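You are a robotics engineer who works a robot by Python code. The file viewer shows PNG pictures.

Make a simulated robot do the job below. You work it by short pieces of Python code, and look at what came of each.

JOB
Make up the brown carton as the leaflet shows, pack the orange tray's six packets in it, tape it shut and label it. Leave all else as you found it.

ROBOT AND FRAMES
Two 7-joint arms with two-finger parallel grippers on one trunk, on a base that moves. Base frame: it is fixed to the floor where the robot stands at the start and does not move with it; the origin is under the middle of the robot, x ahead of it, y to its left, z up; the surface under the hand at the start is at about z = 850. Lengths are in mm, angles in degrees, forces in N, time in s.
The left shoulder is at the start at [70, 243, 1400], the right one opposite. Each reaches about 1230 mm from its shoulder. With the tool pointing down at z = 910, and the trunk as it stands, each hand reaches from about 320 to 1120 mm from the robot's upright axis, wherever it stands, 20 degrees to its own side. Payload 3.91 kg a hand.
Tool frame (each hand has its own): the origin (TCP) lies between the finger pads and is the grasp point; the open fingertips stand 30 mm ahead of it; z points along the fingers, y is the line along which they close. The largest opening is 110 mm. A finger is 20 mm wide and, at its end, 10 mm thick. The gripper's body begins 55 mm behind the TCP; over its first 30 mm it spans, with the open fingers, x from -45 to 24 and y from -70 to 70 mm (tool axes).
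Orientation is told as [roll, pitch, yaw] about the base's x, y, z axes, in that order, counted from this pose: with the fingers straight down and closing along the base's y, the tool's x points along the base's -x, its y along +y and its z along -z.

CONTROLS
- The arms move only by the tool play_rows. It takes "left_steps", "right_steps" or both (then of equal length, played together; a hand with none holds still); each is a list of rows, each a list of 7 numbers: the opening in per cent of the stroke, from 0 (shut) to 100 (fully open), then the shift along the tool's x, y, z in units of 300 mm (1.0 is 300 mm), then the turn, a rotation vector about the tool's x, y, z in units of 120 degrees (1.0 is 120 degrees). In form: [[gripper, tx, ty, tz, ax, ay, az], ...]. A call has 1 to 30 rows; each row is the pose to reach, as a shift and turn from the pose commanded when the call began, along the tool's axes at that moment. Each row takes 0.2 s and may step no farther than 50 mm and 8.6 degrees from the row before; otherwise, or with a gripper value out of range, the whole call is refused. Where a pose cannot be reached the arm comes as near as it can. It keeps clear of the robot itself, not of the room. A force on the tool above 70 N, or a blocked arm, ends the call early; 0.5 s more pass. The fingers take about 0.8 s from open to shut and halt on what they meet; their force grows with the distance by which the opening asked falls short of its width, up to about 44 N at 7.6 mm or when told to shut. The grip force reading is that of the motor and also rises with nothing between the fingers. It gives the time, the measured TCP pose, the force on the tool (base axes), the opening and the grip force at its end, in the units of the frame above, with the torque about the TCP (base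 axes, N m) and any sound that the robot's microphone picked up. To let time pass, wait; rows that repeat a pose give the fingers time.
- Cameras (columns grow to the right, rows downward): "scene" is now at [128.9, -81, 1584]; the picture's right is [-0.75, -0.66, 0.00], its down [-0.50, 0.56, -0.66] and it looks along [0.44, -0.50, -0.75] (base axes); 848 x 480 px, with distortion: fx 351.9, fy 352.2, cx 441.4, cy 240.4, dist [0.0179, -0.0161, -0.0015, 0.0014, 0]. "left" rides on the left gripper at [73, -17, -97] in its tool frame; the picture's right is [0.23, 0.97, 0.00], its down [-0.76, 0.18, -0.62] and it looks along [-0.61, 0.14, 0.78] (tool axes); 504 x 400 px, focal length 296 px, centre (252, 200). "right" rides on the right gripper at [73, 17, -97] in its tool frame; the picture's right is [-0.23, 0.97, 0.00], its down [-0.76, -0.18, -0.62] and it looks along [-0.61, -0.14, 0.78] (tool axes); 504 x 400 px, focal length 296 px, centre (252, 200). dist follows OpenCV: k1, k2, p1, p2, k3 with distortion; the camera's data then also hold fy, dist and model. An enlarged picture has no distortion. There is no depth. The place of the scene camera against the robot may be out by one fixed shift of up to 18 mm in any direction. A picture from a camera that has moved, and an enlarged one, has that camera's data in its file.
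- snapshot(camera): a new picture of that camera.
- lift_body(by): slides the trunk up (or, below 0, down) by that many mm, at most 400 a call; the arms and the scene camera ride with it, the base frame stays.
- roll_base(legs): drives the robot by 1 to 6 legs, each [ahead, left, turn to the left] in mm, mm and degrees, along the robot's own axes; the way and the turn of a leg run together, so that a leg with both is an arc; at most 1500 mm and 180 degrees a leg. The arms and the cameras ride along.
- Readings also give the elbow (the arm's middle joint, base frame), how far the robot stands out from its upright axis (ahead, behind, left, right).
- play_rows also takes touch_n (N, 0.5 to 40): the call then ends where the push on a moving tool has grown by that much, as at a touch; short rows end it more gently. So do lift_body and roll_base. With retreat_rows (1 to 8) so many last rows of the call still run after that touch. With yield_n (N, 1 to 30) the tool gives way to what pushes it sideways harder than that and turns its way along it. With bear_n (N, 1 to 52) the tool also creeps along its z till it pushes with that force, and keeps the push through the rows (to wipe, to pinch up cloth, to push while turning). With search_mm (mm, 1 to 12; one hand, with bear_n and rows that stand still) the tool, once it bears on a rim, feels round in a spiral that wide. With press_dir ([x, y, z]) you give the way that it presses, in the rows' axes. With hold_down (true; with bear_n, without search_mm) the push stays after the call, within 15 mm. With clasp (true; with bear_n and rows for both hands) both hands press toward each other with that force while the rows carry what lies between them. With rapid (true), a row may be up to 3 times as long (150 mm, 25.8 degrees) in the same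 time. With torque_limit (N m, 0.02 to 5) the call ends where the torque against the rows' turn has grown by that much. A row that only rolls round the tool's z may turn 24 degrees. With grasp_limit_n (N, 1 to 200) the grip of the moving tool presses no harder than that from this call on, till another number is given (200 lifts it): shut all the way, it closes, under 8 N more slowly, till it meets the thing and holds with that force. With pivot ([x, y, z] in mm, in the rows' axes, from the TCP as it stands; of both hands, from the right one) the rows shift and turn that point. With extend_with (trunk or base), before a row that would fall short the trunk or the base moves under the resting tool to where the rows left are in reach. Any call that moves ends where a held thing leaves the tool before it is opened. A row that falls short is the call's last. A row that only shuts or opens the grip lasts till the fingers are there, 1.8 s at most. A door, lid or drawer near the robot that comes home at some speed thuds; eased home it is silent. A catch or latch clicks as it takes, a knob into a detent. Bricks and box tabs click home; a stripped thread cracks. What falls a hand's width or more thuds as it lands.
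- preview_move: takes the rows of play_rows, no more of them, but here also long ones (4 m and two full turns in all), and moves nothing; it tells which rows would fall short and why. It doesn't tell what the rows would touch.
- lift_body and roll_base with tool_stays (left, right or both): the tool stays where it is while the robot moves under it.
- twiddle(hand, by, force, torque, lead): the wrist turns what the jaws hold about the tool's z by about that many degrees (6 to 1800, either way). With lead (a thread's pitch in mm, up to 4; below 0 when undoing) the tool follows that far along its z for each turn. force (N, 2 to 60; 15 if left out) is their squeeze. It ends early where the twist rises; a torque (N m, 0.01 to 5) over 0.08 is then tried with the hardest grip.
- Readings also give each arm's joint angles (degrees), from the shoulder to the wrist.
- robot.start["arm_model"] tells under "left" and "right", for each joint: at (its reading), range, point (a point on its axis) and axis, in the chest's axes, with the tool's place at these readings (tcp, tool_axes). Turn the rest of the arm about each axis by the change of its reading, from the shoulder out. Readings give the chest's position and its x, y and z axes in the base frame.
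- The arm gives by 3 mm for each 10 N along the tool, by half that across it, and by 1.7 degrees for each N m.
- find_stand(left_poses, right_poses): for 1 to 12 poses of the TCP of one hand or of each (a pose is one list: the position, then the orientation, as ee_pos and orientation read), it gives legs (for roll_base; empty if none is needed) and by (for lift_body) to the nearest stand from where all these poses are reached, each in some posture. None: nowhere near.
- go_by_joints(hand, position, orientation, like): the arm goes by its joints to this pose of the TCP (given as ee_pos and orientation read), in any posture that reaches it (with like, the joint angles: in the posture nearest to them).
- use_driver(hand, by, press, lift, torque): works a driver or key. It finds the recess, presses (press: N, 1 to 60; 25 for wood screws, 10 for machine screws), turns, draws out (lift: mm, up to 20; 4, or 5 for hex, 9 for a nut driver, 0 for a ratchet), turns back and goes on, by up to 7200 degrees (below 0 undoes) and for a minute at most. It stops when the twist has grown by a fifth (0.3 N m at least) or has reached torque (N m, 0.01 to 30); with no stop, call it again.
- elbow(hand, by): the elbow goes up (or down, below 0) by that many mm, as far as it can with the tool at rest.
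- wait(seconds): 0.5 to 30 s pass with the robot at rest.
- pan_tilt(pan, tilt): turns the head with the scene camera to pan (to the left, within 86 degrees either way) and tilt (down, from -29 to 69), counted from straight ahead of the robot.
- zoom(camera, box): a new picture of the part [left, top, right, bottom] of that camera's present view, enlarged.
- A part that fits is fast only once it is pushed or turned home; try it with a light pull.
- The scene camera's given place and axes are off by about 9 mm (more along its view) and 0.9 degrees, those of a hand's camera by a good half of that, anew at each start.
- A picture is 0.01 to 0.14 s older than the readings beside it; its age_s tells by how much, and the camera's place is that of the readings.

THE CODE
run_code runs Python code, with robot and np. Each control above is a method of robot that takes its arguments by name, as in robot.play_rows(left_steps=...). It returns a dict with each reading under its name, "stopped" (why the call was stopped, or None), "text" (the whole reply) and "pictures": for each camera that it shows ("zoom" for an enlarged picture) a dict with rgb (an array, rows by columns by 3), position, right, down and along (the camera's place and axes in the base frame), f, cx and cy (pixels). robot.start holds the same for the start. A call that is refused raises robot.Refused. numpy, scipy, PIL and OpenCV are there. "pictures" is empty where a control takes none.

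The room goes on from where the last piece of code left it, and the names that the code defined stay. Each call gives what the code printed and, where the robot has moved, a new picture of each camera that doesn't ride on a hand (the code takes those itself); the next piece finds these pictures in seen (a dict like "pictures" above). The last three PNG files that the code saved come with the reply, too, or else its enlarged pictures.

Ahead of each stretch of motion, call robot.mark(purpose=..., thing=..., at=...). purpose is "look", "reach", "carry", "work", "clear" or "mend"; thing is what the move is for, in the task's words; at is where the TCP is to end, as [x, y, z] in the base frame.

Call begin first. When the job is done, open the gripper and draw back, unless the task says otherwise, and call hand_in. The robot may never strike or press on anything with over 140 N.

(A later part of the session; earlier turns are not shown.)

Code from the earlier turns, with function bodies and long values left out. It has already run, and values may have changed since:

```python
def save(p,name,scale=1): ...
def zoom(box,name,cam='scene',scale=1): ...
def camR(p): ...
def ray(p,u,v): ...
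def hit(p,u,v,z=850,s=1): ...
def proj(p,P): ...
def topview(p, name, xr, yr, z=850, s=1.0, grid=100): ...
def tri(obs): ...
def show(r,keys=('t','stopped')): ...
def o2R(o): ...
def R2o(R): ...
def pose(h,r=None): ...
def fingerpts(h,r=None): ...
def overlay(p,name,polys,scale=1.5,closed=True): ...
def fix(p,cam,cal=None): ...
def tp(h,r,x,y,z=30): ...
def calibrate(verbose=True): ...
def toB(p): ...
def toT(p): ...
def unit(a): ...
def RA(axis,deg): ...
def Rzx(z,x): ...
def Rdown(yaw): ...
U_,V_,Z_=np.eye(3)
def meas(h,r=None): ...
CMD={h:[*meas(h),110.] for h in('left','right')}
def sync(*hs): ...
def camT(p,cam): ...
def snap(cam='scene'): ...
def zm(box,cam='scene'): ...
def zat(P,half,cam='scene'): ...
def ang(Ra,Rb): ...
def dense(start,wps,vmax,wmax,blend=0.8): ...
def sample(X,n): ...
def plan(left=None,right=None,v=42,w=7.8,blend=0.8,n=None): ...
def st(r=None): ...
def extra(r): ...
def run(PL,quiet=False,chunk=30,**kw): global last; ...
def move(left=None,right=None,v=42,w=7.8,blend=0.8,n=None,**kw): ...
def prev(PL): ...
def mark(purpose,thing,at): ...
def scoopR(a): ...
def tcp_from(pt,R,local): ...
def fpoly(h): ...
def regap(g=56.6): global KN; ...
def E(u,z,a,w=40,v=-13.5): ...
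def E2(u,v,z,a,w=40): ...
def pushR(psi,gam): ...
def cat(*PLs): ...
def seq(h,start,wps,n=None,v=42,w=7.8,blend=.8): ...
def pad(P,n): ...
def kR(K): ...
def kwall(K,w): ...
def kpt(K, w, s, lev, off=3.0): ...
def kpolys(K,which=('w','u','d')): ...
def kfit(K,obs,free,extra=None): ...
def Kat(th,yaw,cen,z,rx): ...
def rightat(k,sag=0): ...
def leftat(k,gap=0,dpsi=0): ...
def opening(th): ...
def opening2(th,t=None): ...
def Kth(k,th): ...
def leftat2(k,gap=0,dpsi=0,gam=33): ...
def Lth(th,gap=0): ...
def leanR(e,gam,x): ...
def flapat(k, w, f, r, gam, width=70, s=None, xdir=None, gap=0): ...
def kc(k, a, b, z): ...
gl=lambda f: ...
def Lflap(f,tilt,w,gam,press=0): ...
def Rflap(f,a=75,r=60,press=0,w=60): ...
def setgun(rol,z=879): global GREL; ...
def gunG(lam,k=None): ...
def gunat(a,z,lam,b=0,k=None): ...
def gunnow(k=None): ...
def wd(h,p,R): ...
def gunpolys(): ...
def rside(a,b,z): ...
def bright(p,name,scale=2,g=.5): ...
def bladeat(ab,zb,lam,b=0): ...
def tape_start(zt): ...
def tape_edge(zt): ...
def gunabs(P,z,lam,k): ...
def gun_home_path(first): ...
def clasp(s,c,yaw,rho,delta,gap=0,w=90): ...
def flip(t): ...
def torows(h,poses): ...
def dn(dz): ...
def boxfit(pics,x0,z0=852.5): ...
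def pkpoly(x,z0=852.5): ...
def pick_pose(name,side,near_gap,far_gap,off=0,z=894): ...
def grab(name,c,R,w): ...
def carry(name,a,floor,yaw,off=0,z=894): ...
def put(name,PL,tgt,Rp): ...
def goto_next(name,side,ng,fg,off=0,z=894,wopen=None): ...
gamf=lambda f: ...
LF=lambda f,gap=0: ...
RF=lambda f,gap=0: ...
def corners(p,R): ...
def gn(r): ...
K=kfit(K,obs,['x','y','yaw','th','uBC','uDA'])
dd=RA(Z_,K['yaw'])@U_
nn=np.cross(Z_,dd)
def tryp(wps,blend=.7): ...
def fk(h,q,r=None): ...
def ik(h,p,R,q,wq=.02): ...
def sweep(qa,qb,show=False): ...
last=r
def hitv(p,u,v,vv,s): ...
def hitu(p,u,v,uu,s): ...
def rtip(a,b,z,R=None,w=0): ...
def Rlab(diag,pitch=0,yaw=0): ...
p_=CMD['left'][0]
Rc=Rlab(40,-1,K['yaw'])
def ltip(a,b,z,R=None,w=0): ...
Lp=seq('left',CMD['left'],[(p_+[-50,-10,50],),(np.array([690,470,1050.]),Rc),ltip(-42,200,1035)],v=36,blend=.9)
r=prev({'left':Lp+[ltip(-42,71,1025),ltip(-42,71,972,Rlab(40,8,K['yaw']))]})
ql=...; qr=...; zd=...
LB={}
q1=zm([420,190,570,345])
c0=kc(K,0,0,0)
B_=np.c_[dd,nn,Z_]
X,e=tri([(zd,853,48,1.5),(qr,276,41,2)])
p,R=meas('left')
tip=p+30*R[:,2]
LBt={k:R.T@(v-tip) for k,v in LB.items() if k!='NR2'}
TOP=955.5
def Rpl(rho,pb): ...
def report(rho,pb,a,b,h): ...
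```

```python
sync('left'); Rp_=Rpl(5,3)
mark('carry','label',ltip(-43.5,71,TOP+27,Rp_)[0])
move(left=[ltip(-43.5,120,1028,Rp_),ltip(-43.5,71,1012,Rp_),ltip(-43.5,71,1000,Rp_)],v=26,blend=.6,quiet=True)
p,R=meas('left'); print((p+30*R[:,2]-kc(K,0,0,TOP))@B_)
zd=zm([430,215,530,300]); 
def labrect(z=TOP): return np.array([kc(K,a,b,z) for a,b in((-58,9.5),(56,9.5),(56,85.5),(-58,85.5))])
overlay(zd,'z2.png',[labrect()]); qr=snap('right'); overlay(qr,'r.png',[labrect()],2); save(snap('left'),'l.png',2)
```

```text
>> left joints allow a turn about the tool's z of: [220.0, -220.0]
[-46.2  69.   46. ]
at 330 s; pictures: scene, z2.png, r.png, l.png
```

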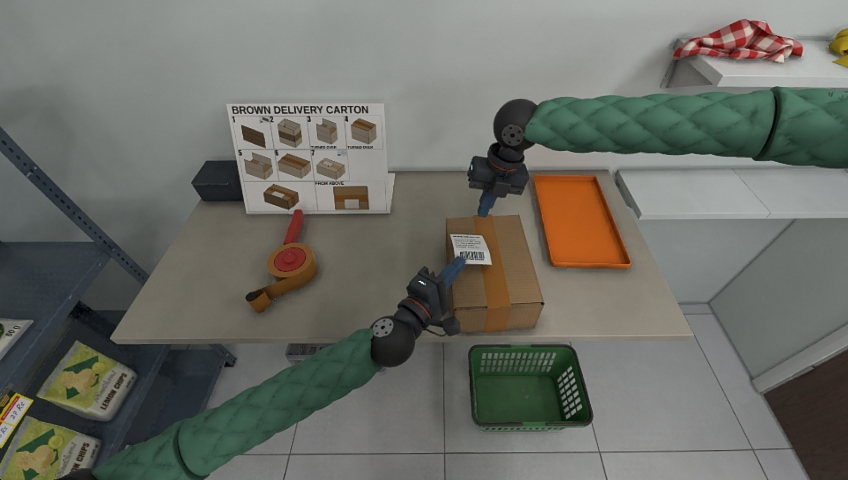

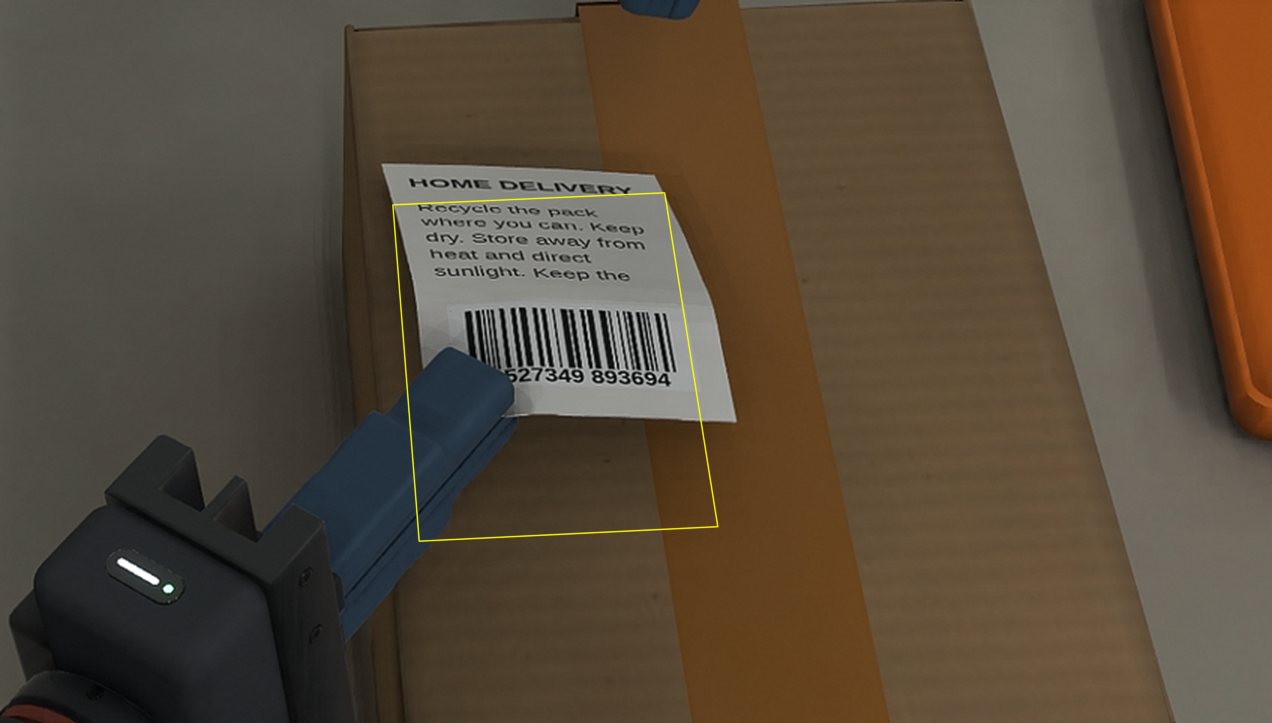

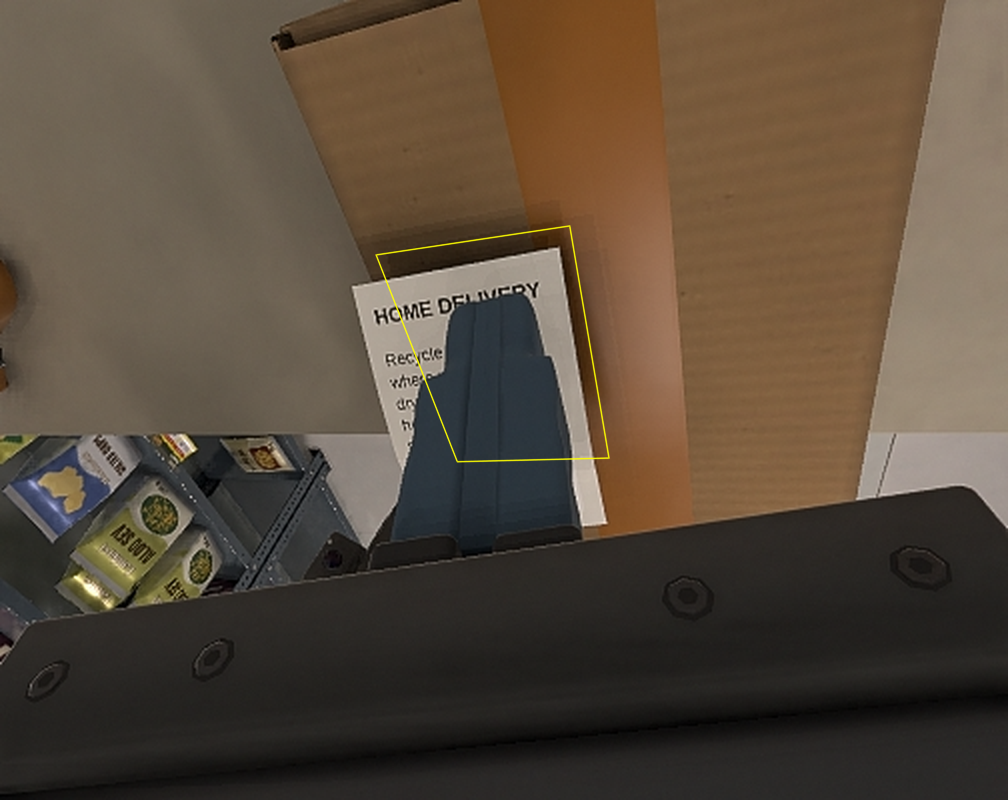

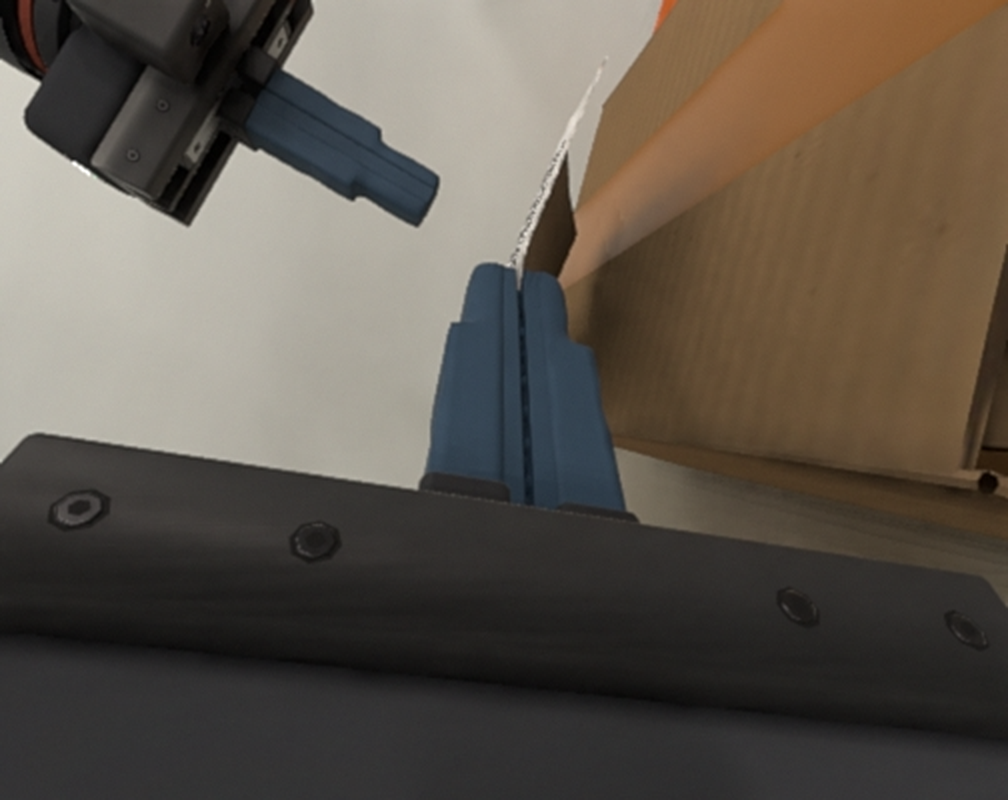

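```python
c1=kc(K,0,0,TOP)
for n_,o_ in dict(FL=[(zd,382,164,1.5),(qr,352,286,2)],FR=[(zd,655,175,1.5),(qr,558,248,2)],NR=[(zd,736,422,1.5),(qr,607,524,2)]).items():
    X,e=tri(o_); print(n_,np.round((X-c1)@B_,1),e)
sync('left')
move(left=[ltip(-42.5,70.5,TOP+36,Rp_),ltip(-42.5,70.5,TOP+26,Rp_)],v=6,blend=.2,touch_n=3)
p,R=meas('left'); print((p+30*R[:,2]-c1)@B_)
zd=zm([430,215,530,300]); overlay(zd,'z2.png',[labrect()]); qr=snap('right'); overlay(qr,'r.png',[labrect()],2); save(snap('left'),'l.png',2)
```

```text
FL [52.  88.7 19.2] [0.3, 0.3]
FR [53.  12.9 10.3] [0.4, 0.4]
NR [-55.9   7.7  40. ] [1.0, 1.0]
  >> left joints allow a turn about the tool's z of: [220.0, -220.0]
t 331.7 stopped: None
  L [591.7 -17.3 979.3] z [0.79, -0.61, 0.03] x [-0.61, -0.79, 0.1] F [-0.8  0.1 -0.2] M [0.01, 0.02, -0.01] w 0.0 gf 43.4 q [  9  34 -53 121 129  23  -7] err 2.6 0.2
  R [ 721.1  -92.5 1057.8] z [-0.01, 0.21, -0.98] x [1.0, 0.04, 0.0] F [-0.5  0.4  0.3] M [0.0, -0.01, -0.01] w 0.1 gf 34.2 q [  85   41 -100  108   87  -67 -116] err 3.4 0.1
[-42.1  72.2  24.8]
at 332 s; pictures: scene, z2.png, r.png, l.png
```

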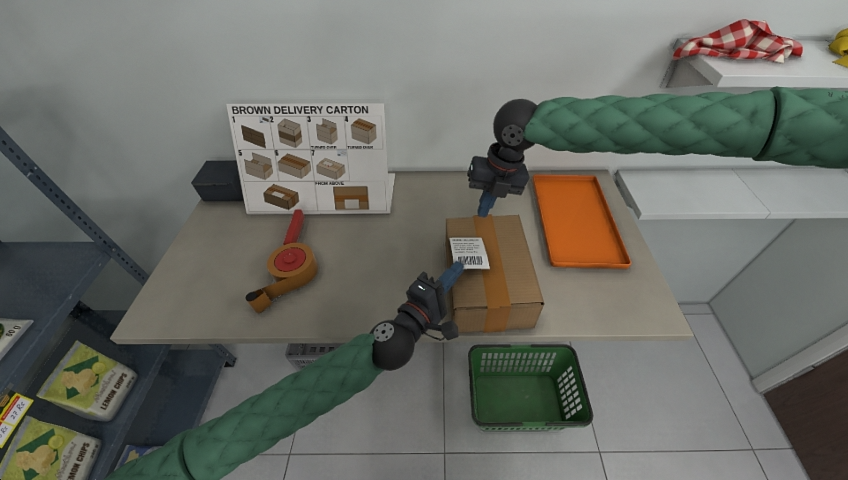

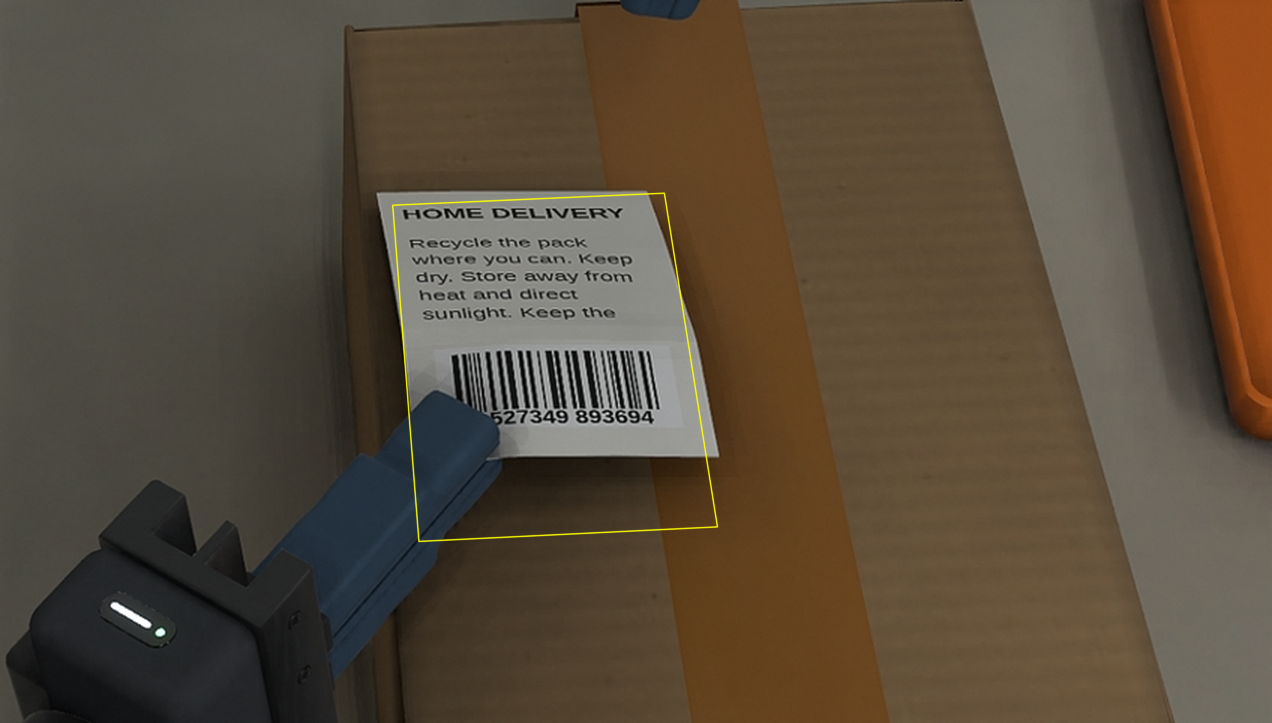

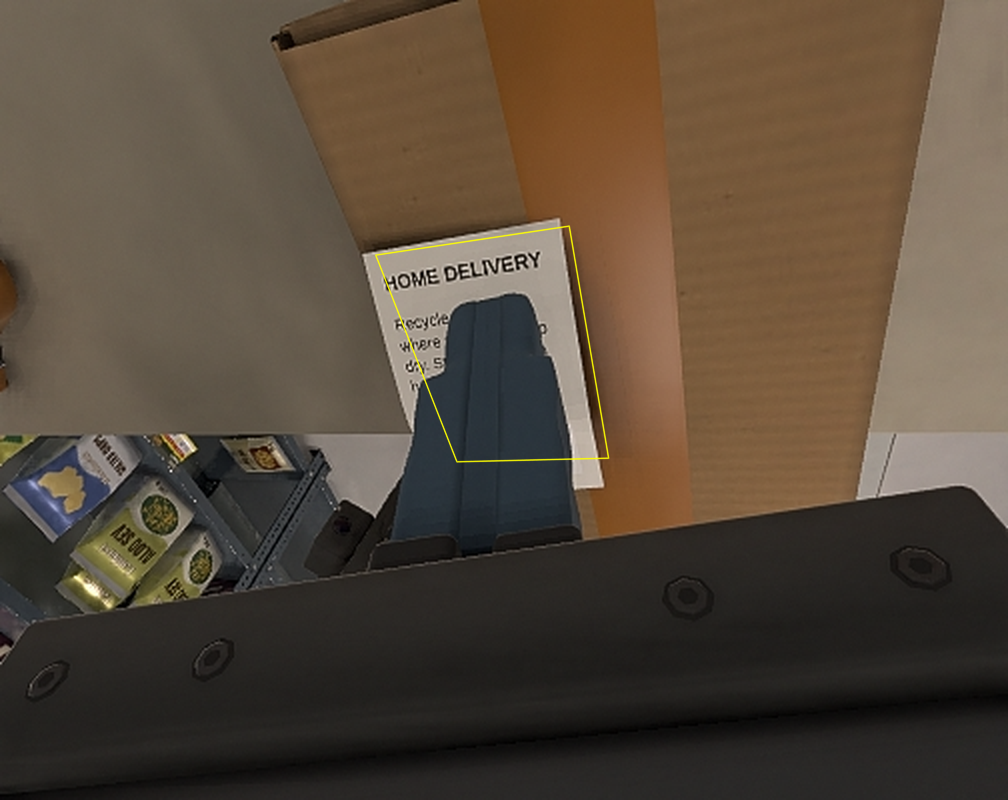

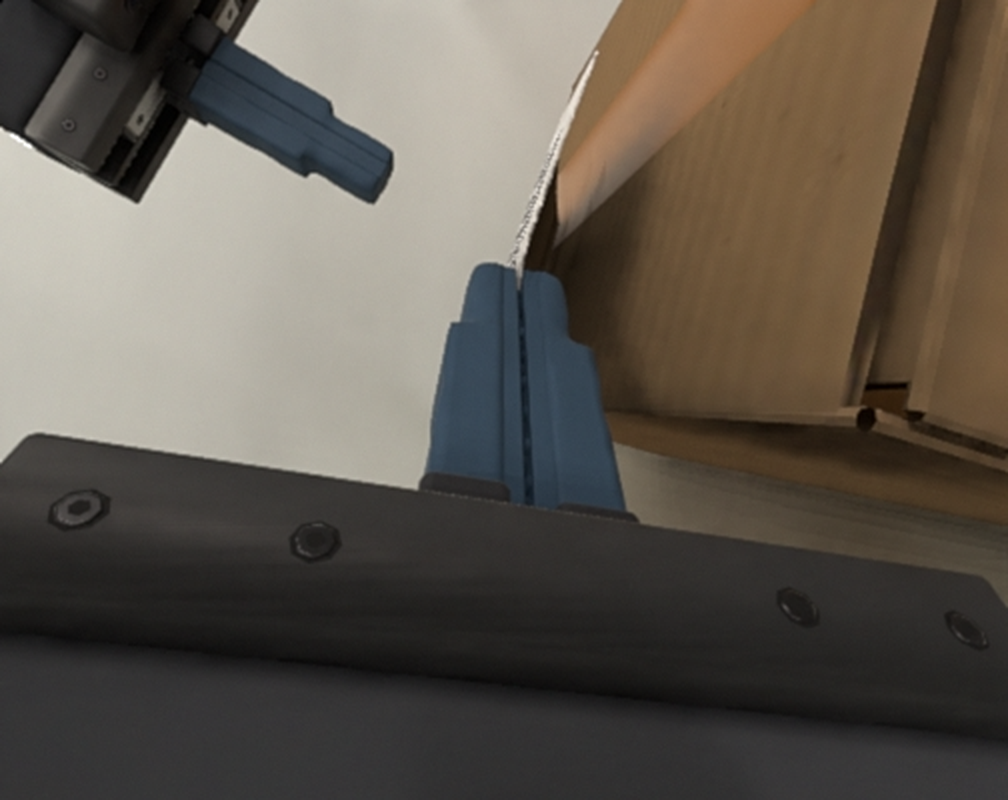

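```python
sync()
Rv=Rdown(180+K['yaw']); Rp2=RA(Z_,-1.2)@CMD['left'][1]
mark('reach','label',rtip(42,47,TOP,Rv)[0])
PL=plan(left=[ltip(-43.3,70,TOP+25,Rp2)],right=[rtip(43,47,TOP+40,Rv),rtip(42,47,TOP+20,Rv)],v=22,blend=.4)
run(PL); p,R=meas('left'); print((p+30*R[:,2]-c1)@B_); p,R=meas('right'); print((p+30*R[:,2]-c1)@B_)
zd=zm([430,215,530,300]); overlay(zd,'z2.png',[labrect()]); qr=snap('right'); overlay(qr,'r.png',[labrect()],2); save(snap('left'),'l.png',2)
```

```text
>> left joints allow a turn about the tool's z of: [220.0, -220.0] | right joints allow a turn about the tool's z of: [280.0, -60.0]
t 333.8 stopped: None
  L [589.1 -18.3 979.2] z [0.78, -0.63, 0.04] x [-0.63, -0.77, 0.1] F [ 0.8  0.3 -1.2] M [-0.0, 0.01, 0.01] w 0.0 gf 43.4 q [  9  34 -53 121 128  21  -7] err 1.0 0.4
  R [ 698.3  -54.5 1006.9] z [0.0, 0.0, -1.0] x [1.0, 0.04, 0.0] F [-0.1  0.3  0.1] M [0.0, 0.0, -0.01] w 0.1 gf 34.3 q [  84   34 -105  107   79  -74 -106] err 3.6 0.2
[-45.2  70.8  24.8]
[39.9 50.1 21.4]
at 334 s; pictures: scene, z2.png, r.png, l.png
```

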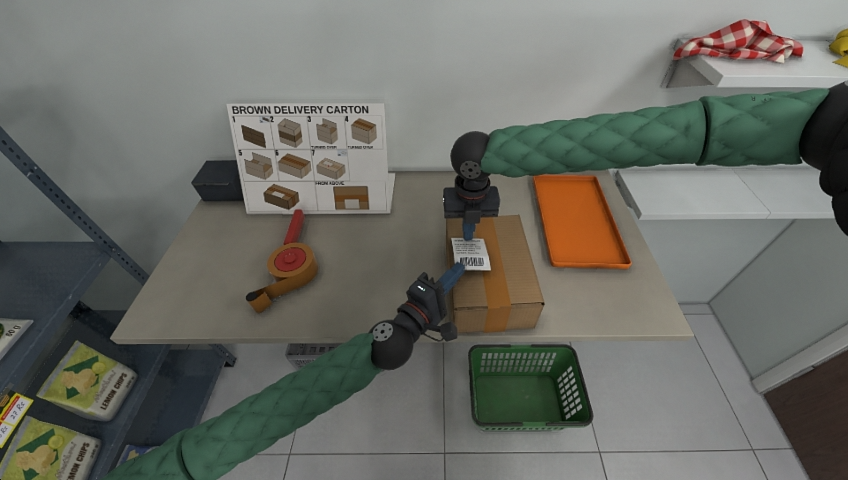

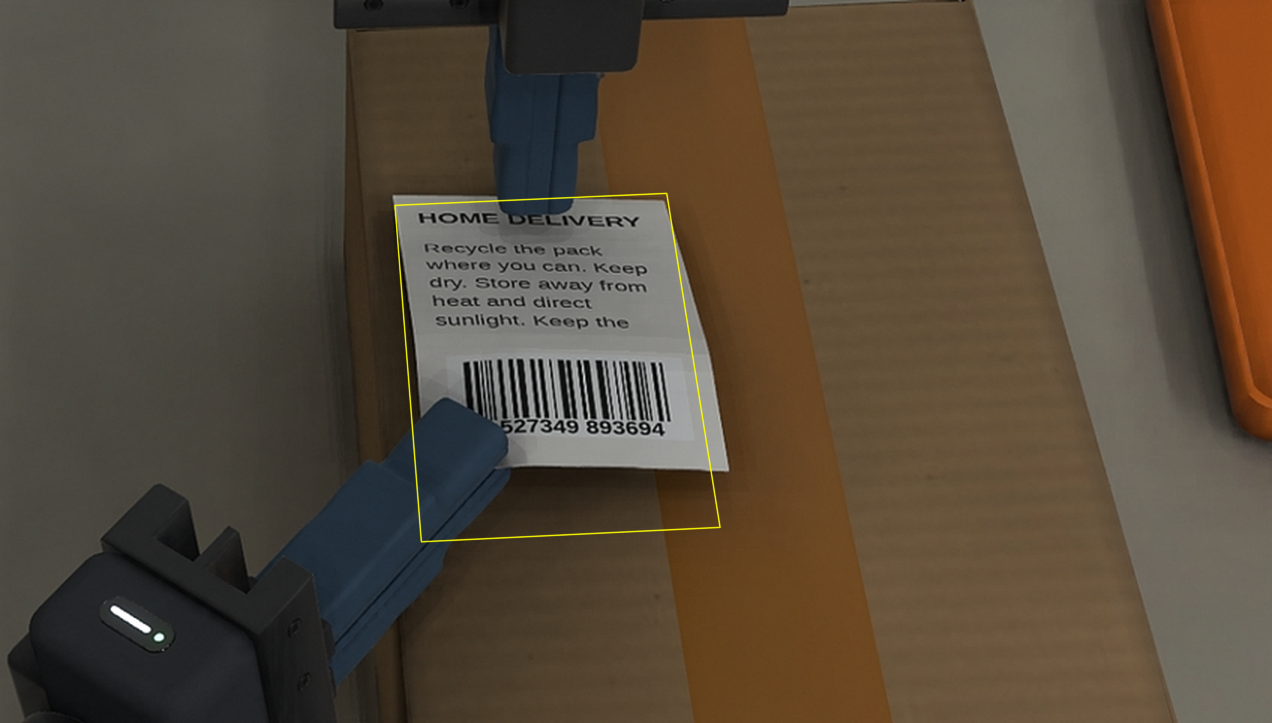

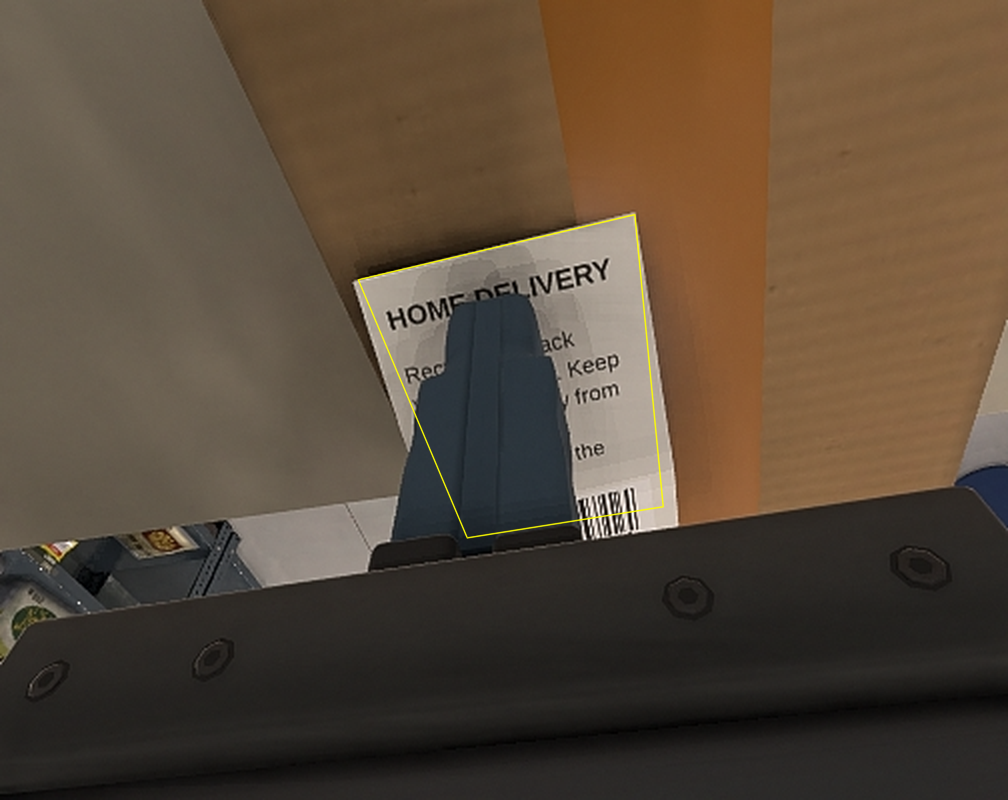

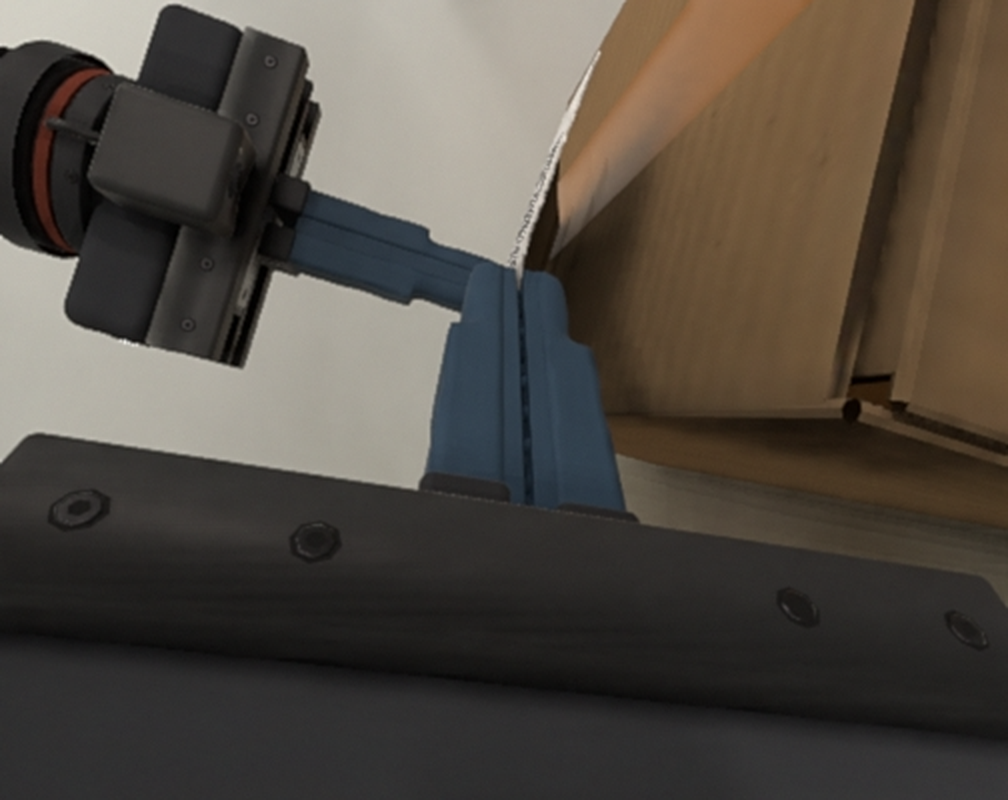

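```python
sync(); pl_,Rl_,_=CMD['left']
mark('work','label',rtip(43,47.5,TOP-2,Rv)[0])
Rp=[rtip(43,47.5,TOP+z,Rv) for z in(14,8,4,1,-1,-2.5)]
Lp=[(pl_+dd*d+[0,0,z],Rl_,0) for d,z in((0,0),(.5,-.3),(1.5,-.7),(2.5,-1),(3,-1),(3,-1))]
run({'left':Lp,'right':Rp}); p,R=meas('right'); print((p+30*R[:,2]-c1)@B_)
zd=zm([430,215,530,300]); overlay(zd,'z2.png',[labrect()]); qr=snap('right'); overlay(qr,'r.png',[labrect()],2); save(snap('left'),'l.png',2)
```

```text
>> left joints allow a turn about the tool's z of: [220.0, -220.0] | right joints allow a turn about the tool's z of: [300.0, -60.0]
t 335.5 stopped: None
  L [592.2 -17.3 979.2] z [0.78, -0.62, 0.03] x [-0.62, -0.78, 0.1] F [ 3.  -0.2 -3.1] M [0.06, 0.13, 0.16] w 0.0 gf 42.8 q [ 10  34 -54 120 129  21  -7] err 1.4 0.4
  R [700.6 -58.  986.3] z [-0.01, -0.0, -1.0] x [1.0, 0.03, -0.01] F [-3.8 -1.3  6.8] M [-0.02, 0.09, 0.01] w 0.1 gf 33.8 q [  83   33 -106  106   78  -72 -106] err 3.4 0.3
[41.9 46.5  0.8]
at 335 s; pictures: scene, z2.png, r.png, l.png
```

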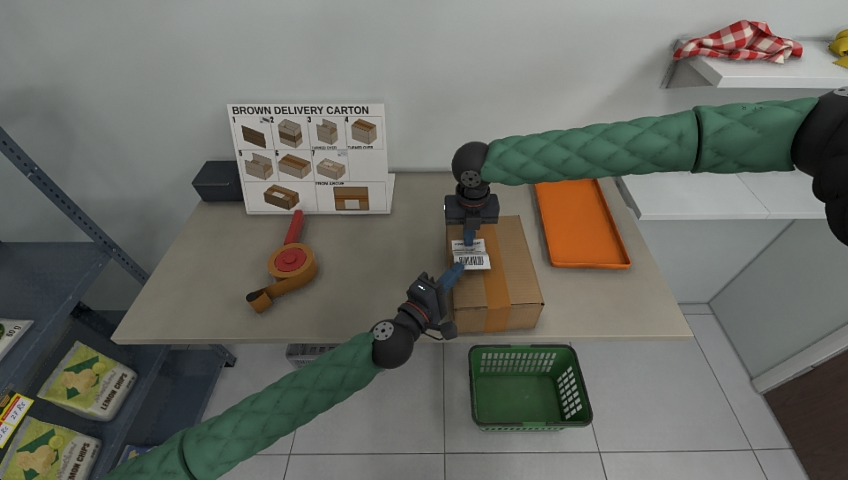

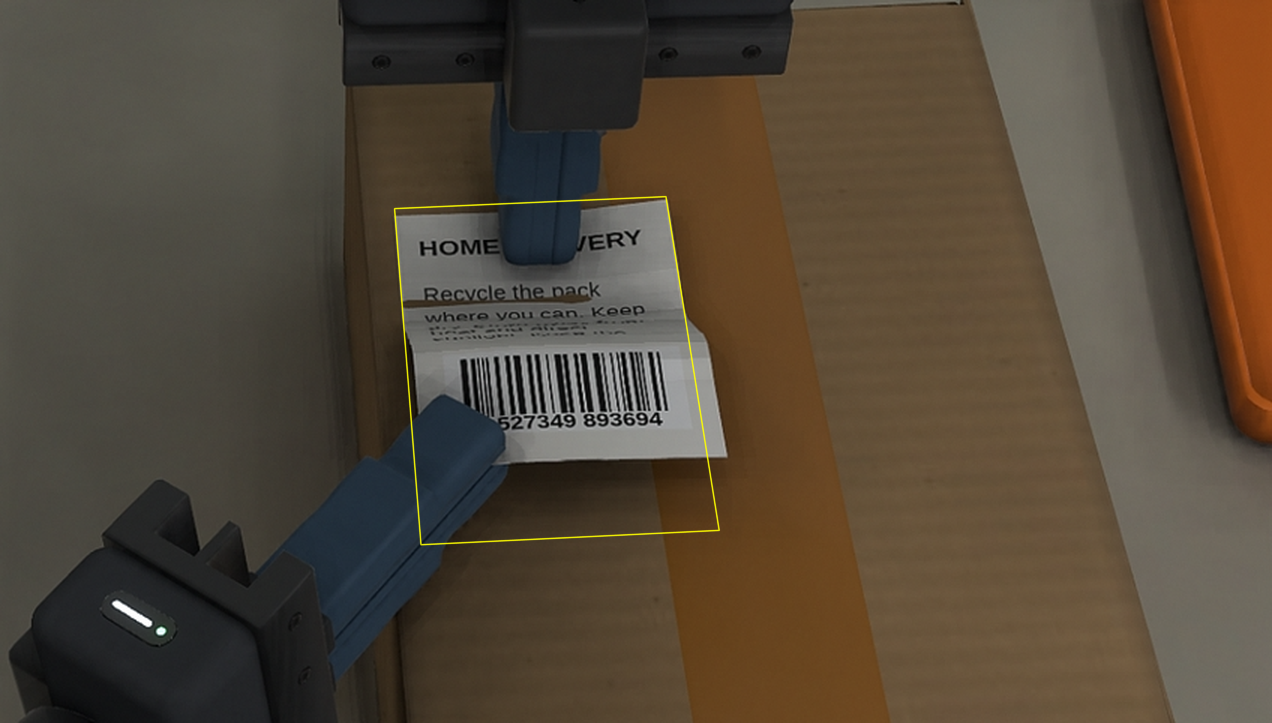

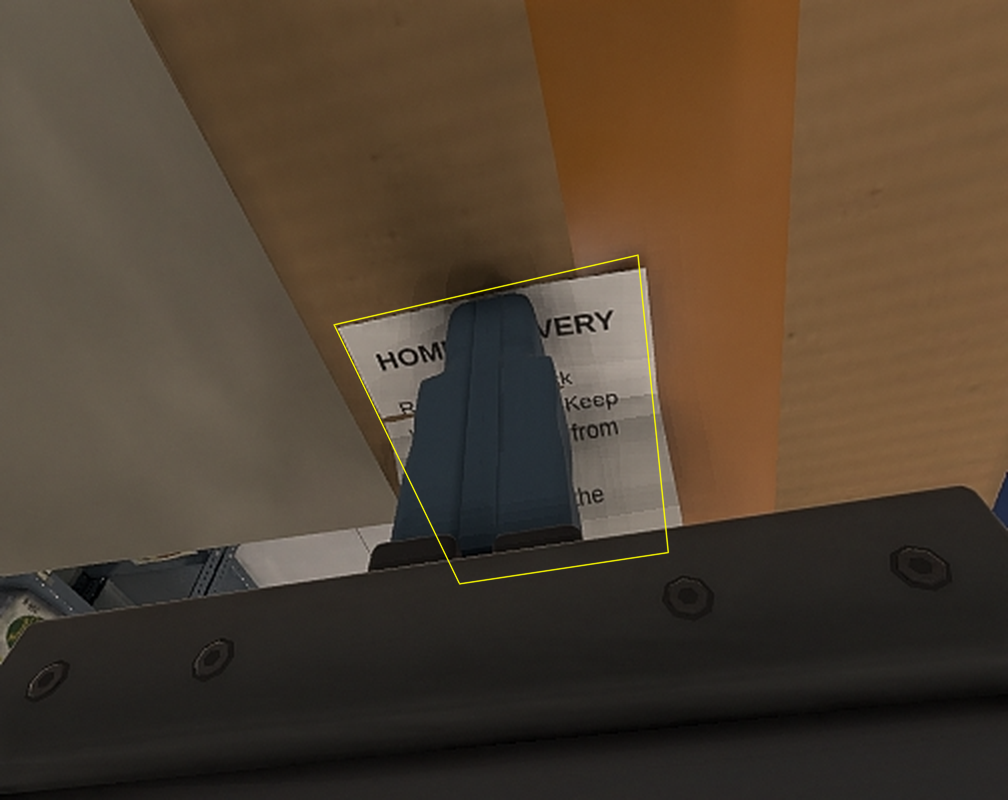

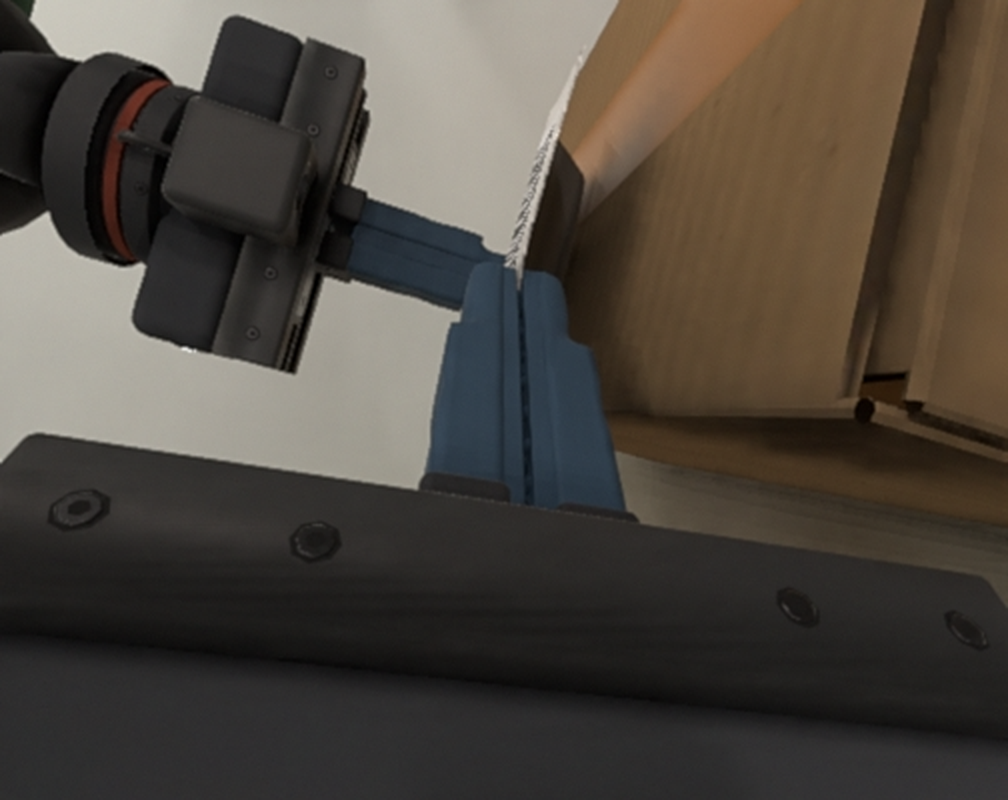

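```python
pl_,Rl_,_=CMD['left']; zb=Rl_[:,2].copy(); zb[2]=0
mark('clear','label',pl_-zb*110+[0,0,25])
Lp=[(pl_+[0,0,2],Rl_,8),(pl_+[0,0,3],Rl_,8),(pl_-zb*4+[0,0,3],Rl_,8)]+[(pl_-zb*d+[0,0,z],Rl_,w) for d,z,w in((11,3,8),(20,3,8),(31,4,8),(46,7,12),(68,12,22),(92,19,34),(110,25,44))]
run({'left':Lp})
zd=zm([430,215,530,300]); overlay(zd,'z2.png',[labrect()]); qr=snap('right'); overlay(qr,'r.png',[labrect()],2); save(snap('left'),'l.png',2)
```

```text
>> left joints allow a turn about the tool's z of: [190.0, -220.0]
t 338.7 stopped: None
  L [ 508.1   50.  1002.8] z [0.78, -0.62, 0.03] x [-0.62, -0.78, 0.1] F [ 0.8 -0.2 -1. ] M [0.0, -0.01, 0.02] w 44.0 gf 0.1 q [ -1  42 -48 131 124  21  -4] err 1.9 0.4
  R [701.  -57.7 986.2] z [-0.0, -0.0, -1.0] x [1.0, 0.03, -0.0] F [-0.9 -2.5  5.7] M [-0.05, 0.0, -0.02] w 0.1 gf 34.1 q [  83   33 -106  106   78  -72 -106] err 3.3 0.3
at 339 s; pictures: scene, z2.png, r.png, l.png
```

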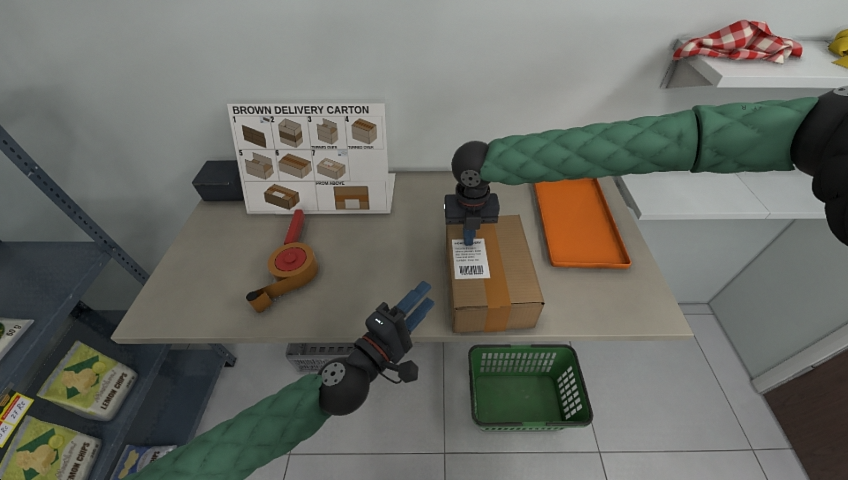

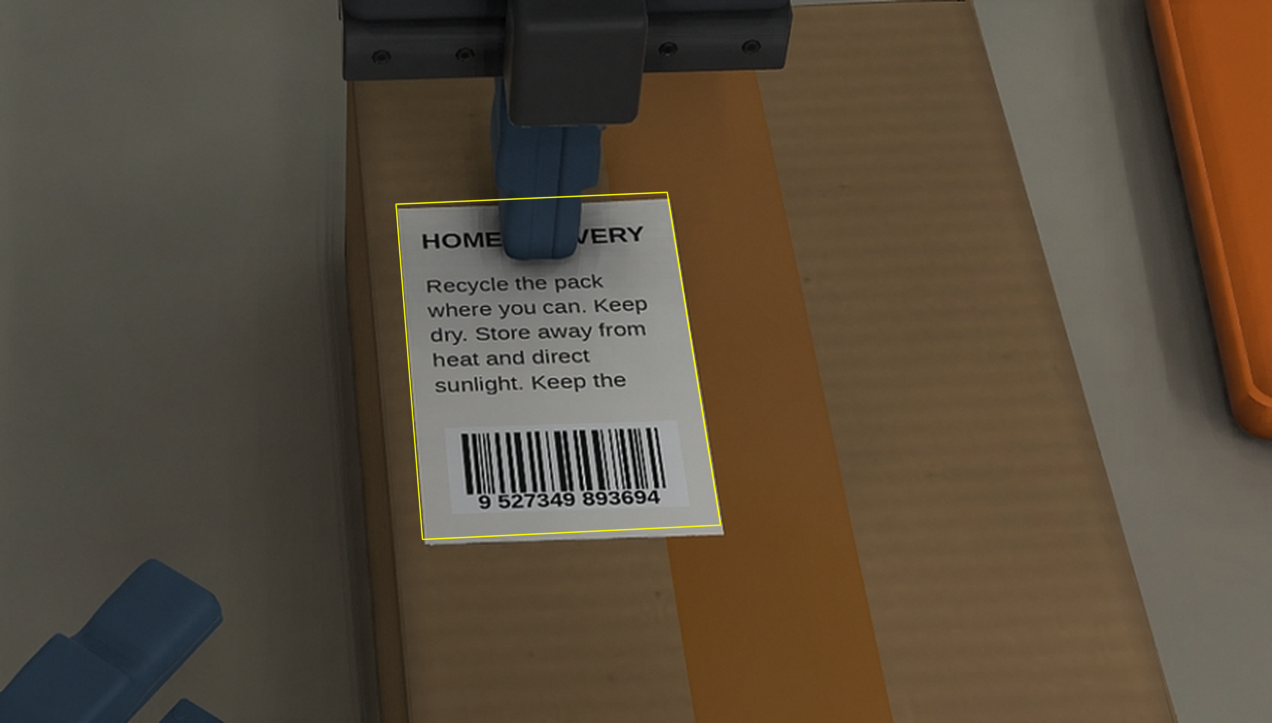

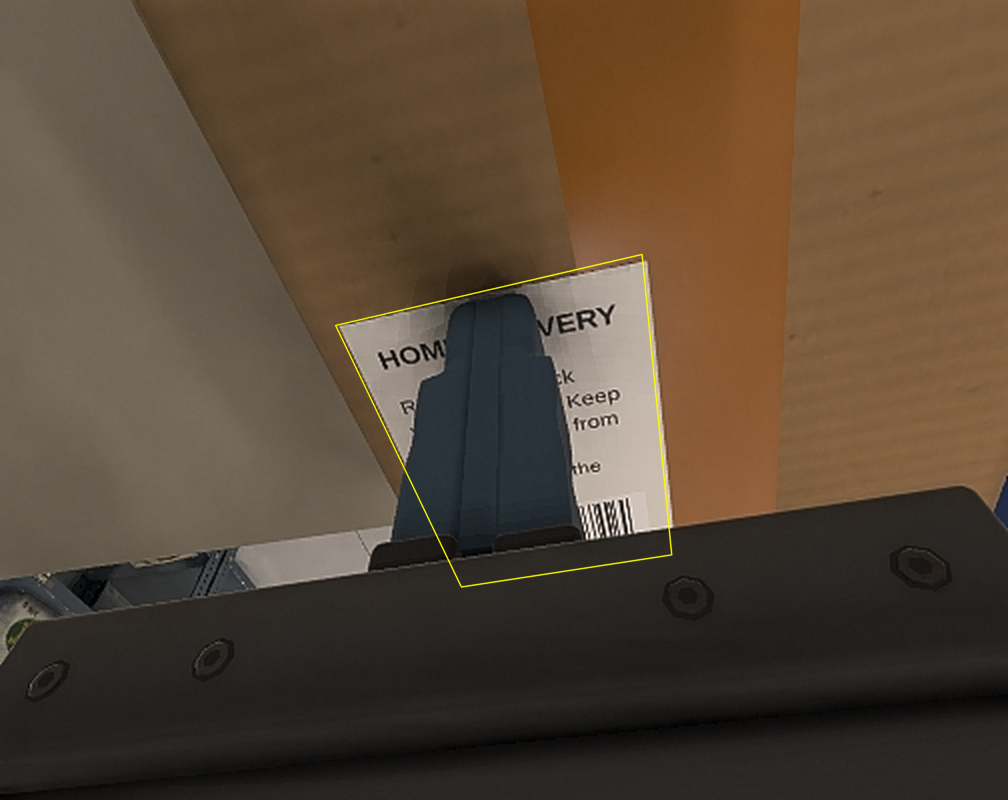

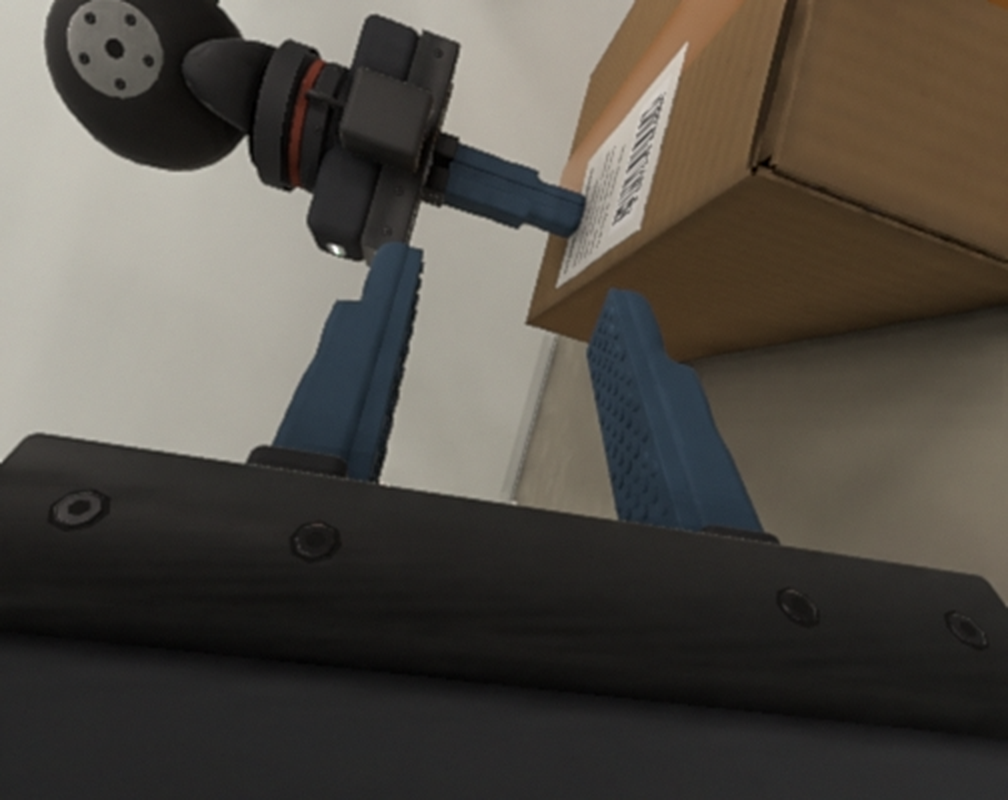

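```python
Rw=RA(dd,1.5)@Rv
a_prev=43
for a in (41,12,-17,-46):
    mark('work','label',rtip(a,47,TOP,Rw)[0])
    rows=[rtip(a_prev,47,TOP+6,Rw,36 if a_prev!=43 else 0),rtip((a+a_prev)/2,47,TOP+8,Rw,36),rtip(a,47,TOP+6,Rw,36)]
    if a_prev==43: rows.append(rtip(a,47,TOP+4,Rw,36))
    rows+=[rtip(a,47,TOP+z,Rw,36) for z in(0,-3,-5,-5)]
    r=run({'right':rows},quiet=True); p,R=meas('right'); print(a,np.round((p+30*R[:,2]-c1)@B_,1),last['right_ft_force'],last['right_moment'],last['right_grip_width'])
    a_prev=a
    if r['stopped']: break
zd=zm([430,215,550,340]); save(zd,'z2.png',1.5); save(zm([230,0,420,150],'left'),'l.png',2)
```

```text
>> right joints allow a turn about the tool's z of: [300.0, -60.0]
41 [41.6 45.3  0.5] [-1.8, 0.2, 10.0] [-0.21, 0.05, 0.02] 36.1
  >> right joints allow a turn about the tool's z of: [300.0, -70.0]
12 [14.5 47.6  1. ] [2.1, -0.2, 9.2] [-0.24, -0.06, 0.01] 36.1
  >> right joints allow a turn about the tool's z of: [280.0, -70.0]
-17 [-16.5  46.1  -0.8] [1.2, -0.3, 12.7] [-0.29, 0.02, -0.02] 36.1
  >> right joints allow a turn about the tool's z of: [280.0, -70.0]
-46 [-46.   48.1  -0.1] [-2.1, 0.2, 13.5] [-0.28, 0.04, -0.01] 36.1
at 345 s; pictures: scene, z2.png, l.png
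```

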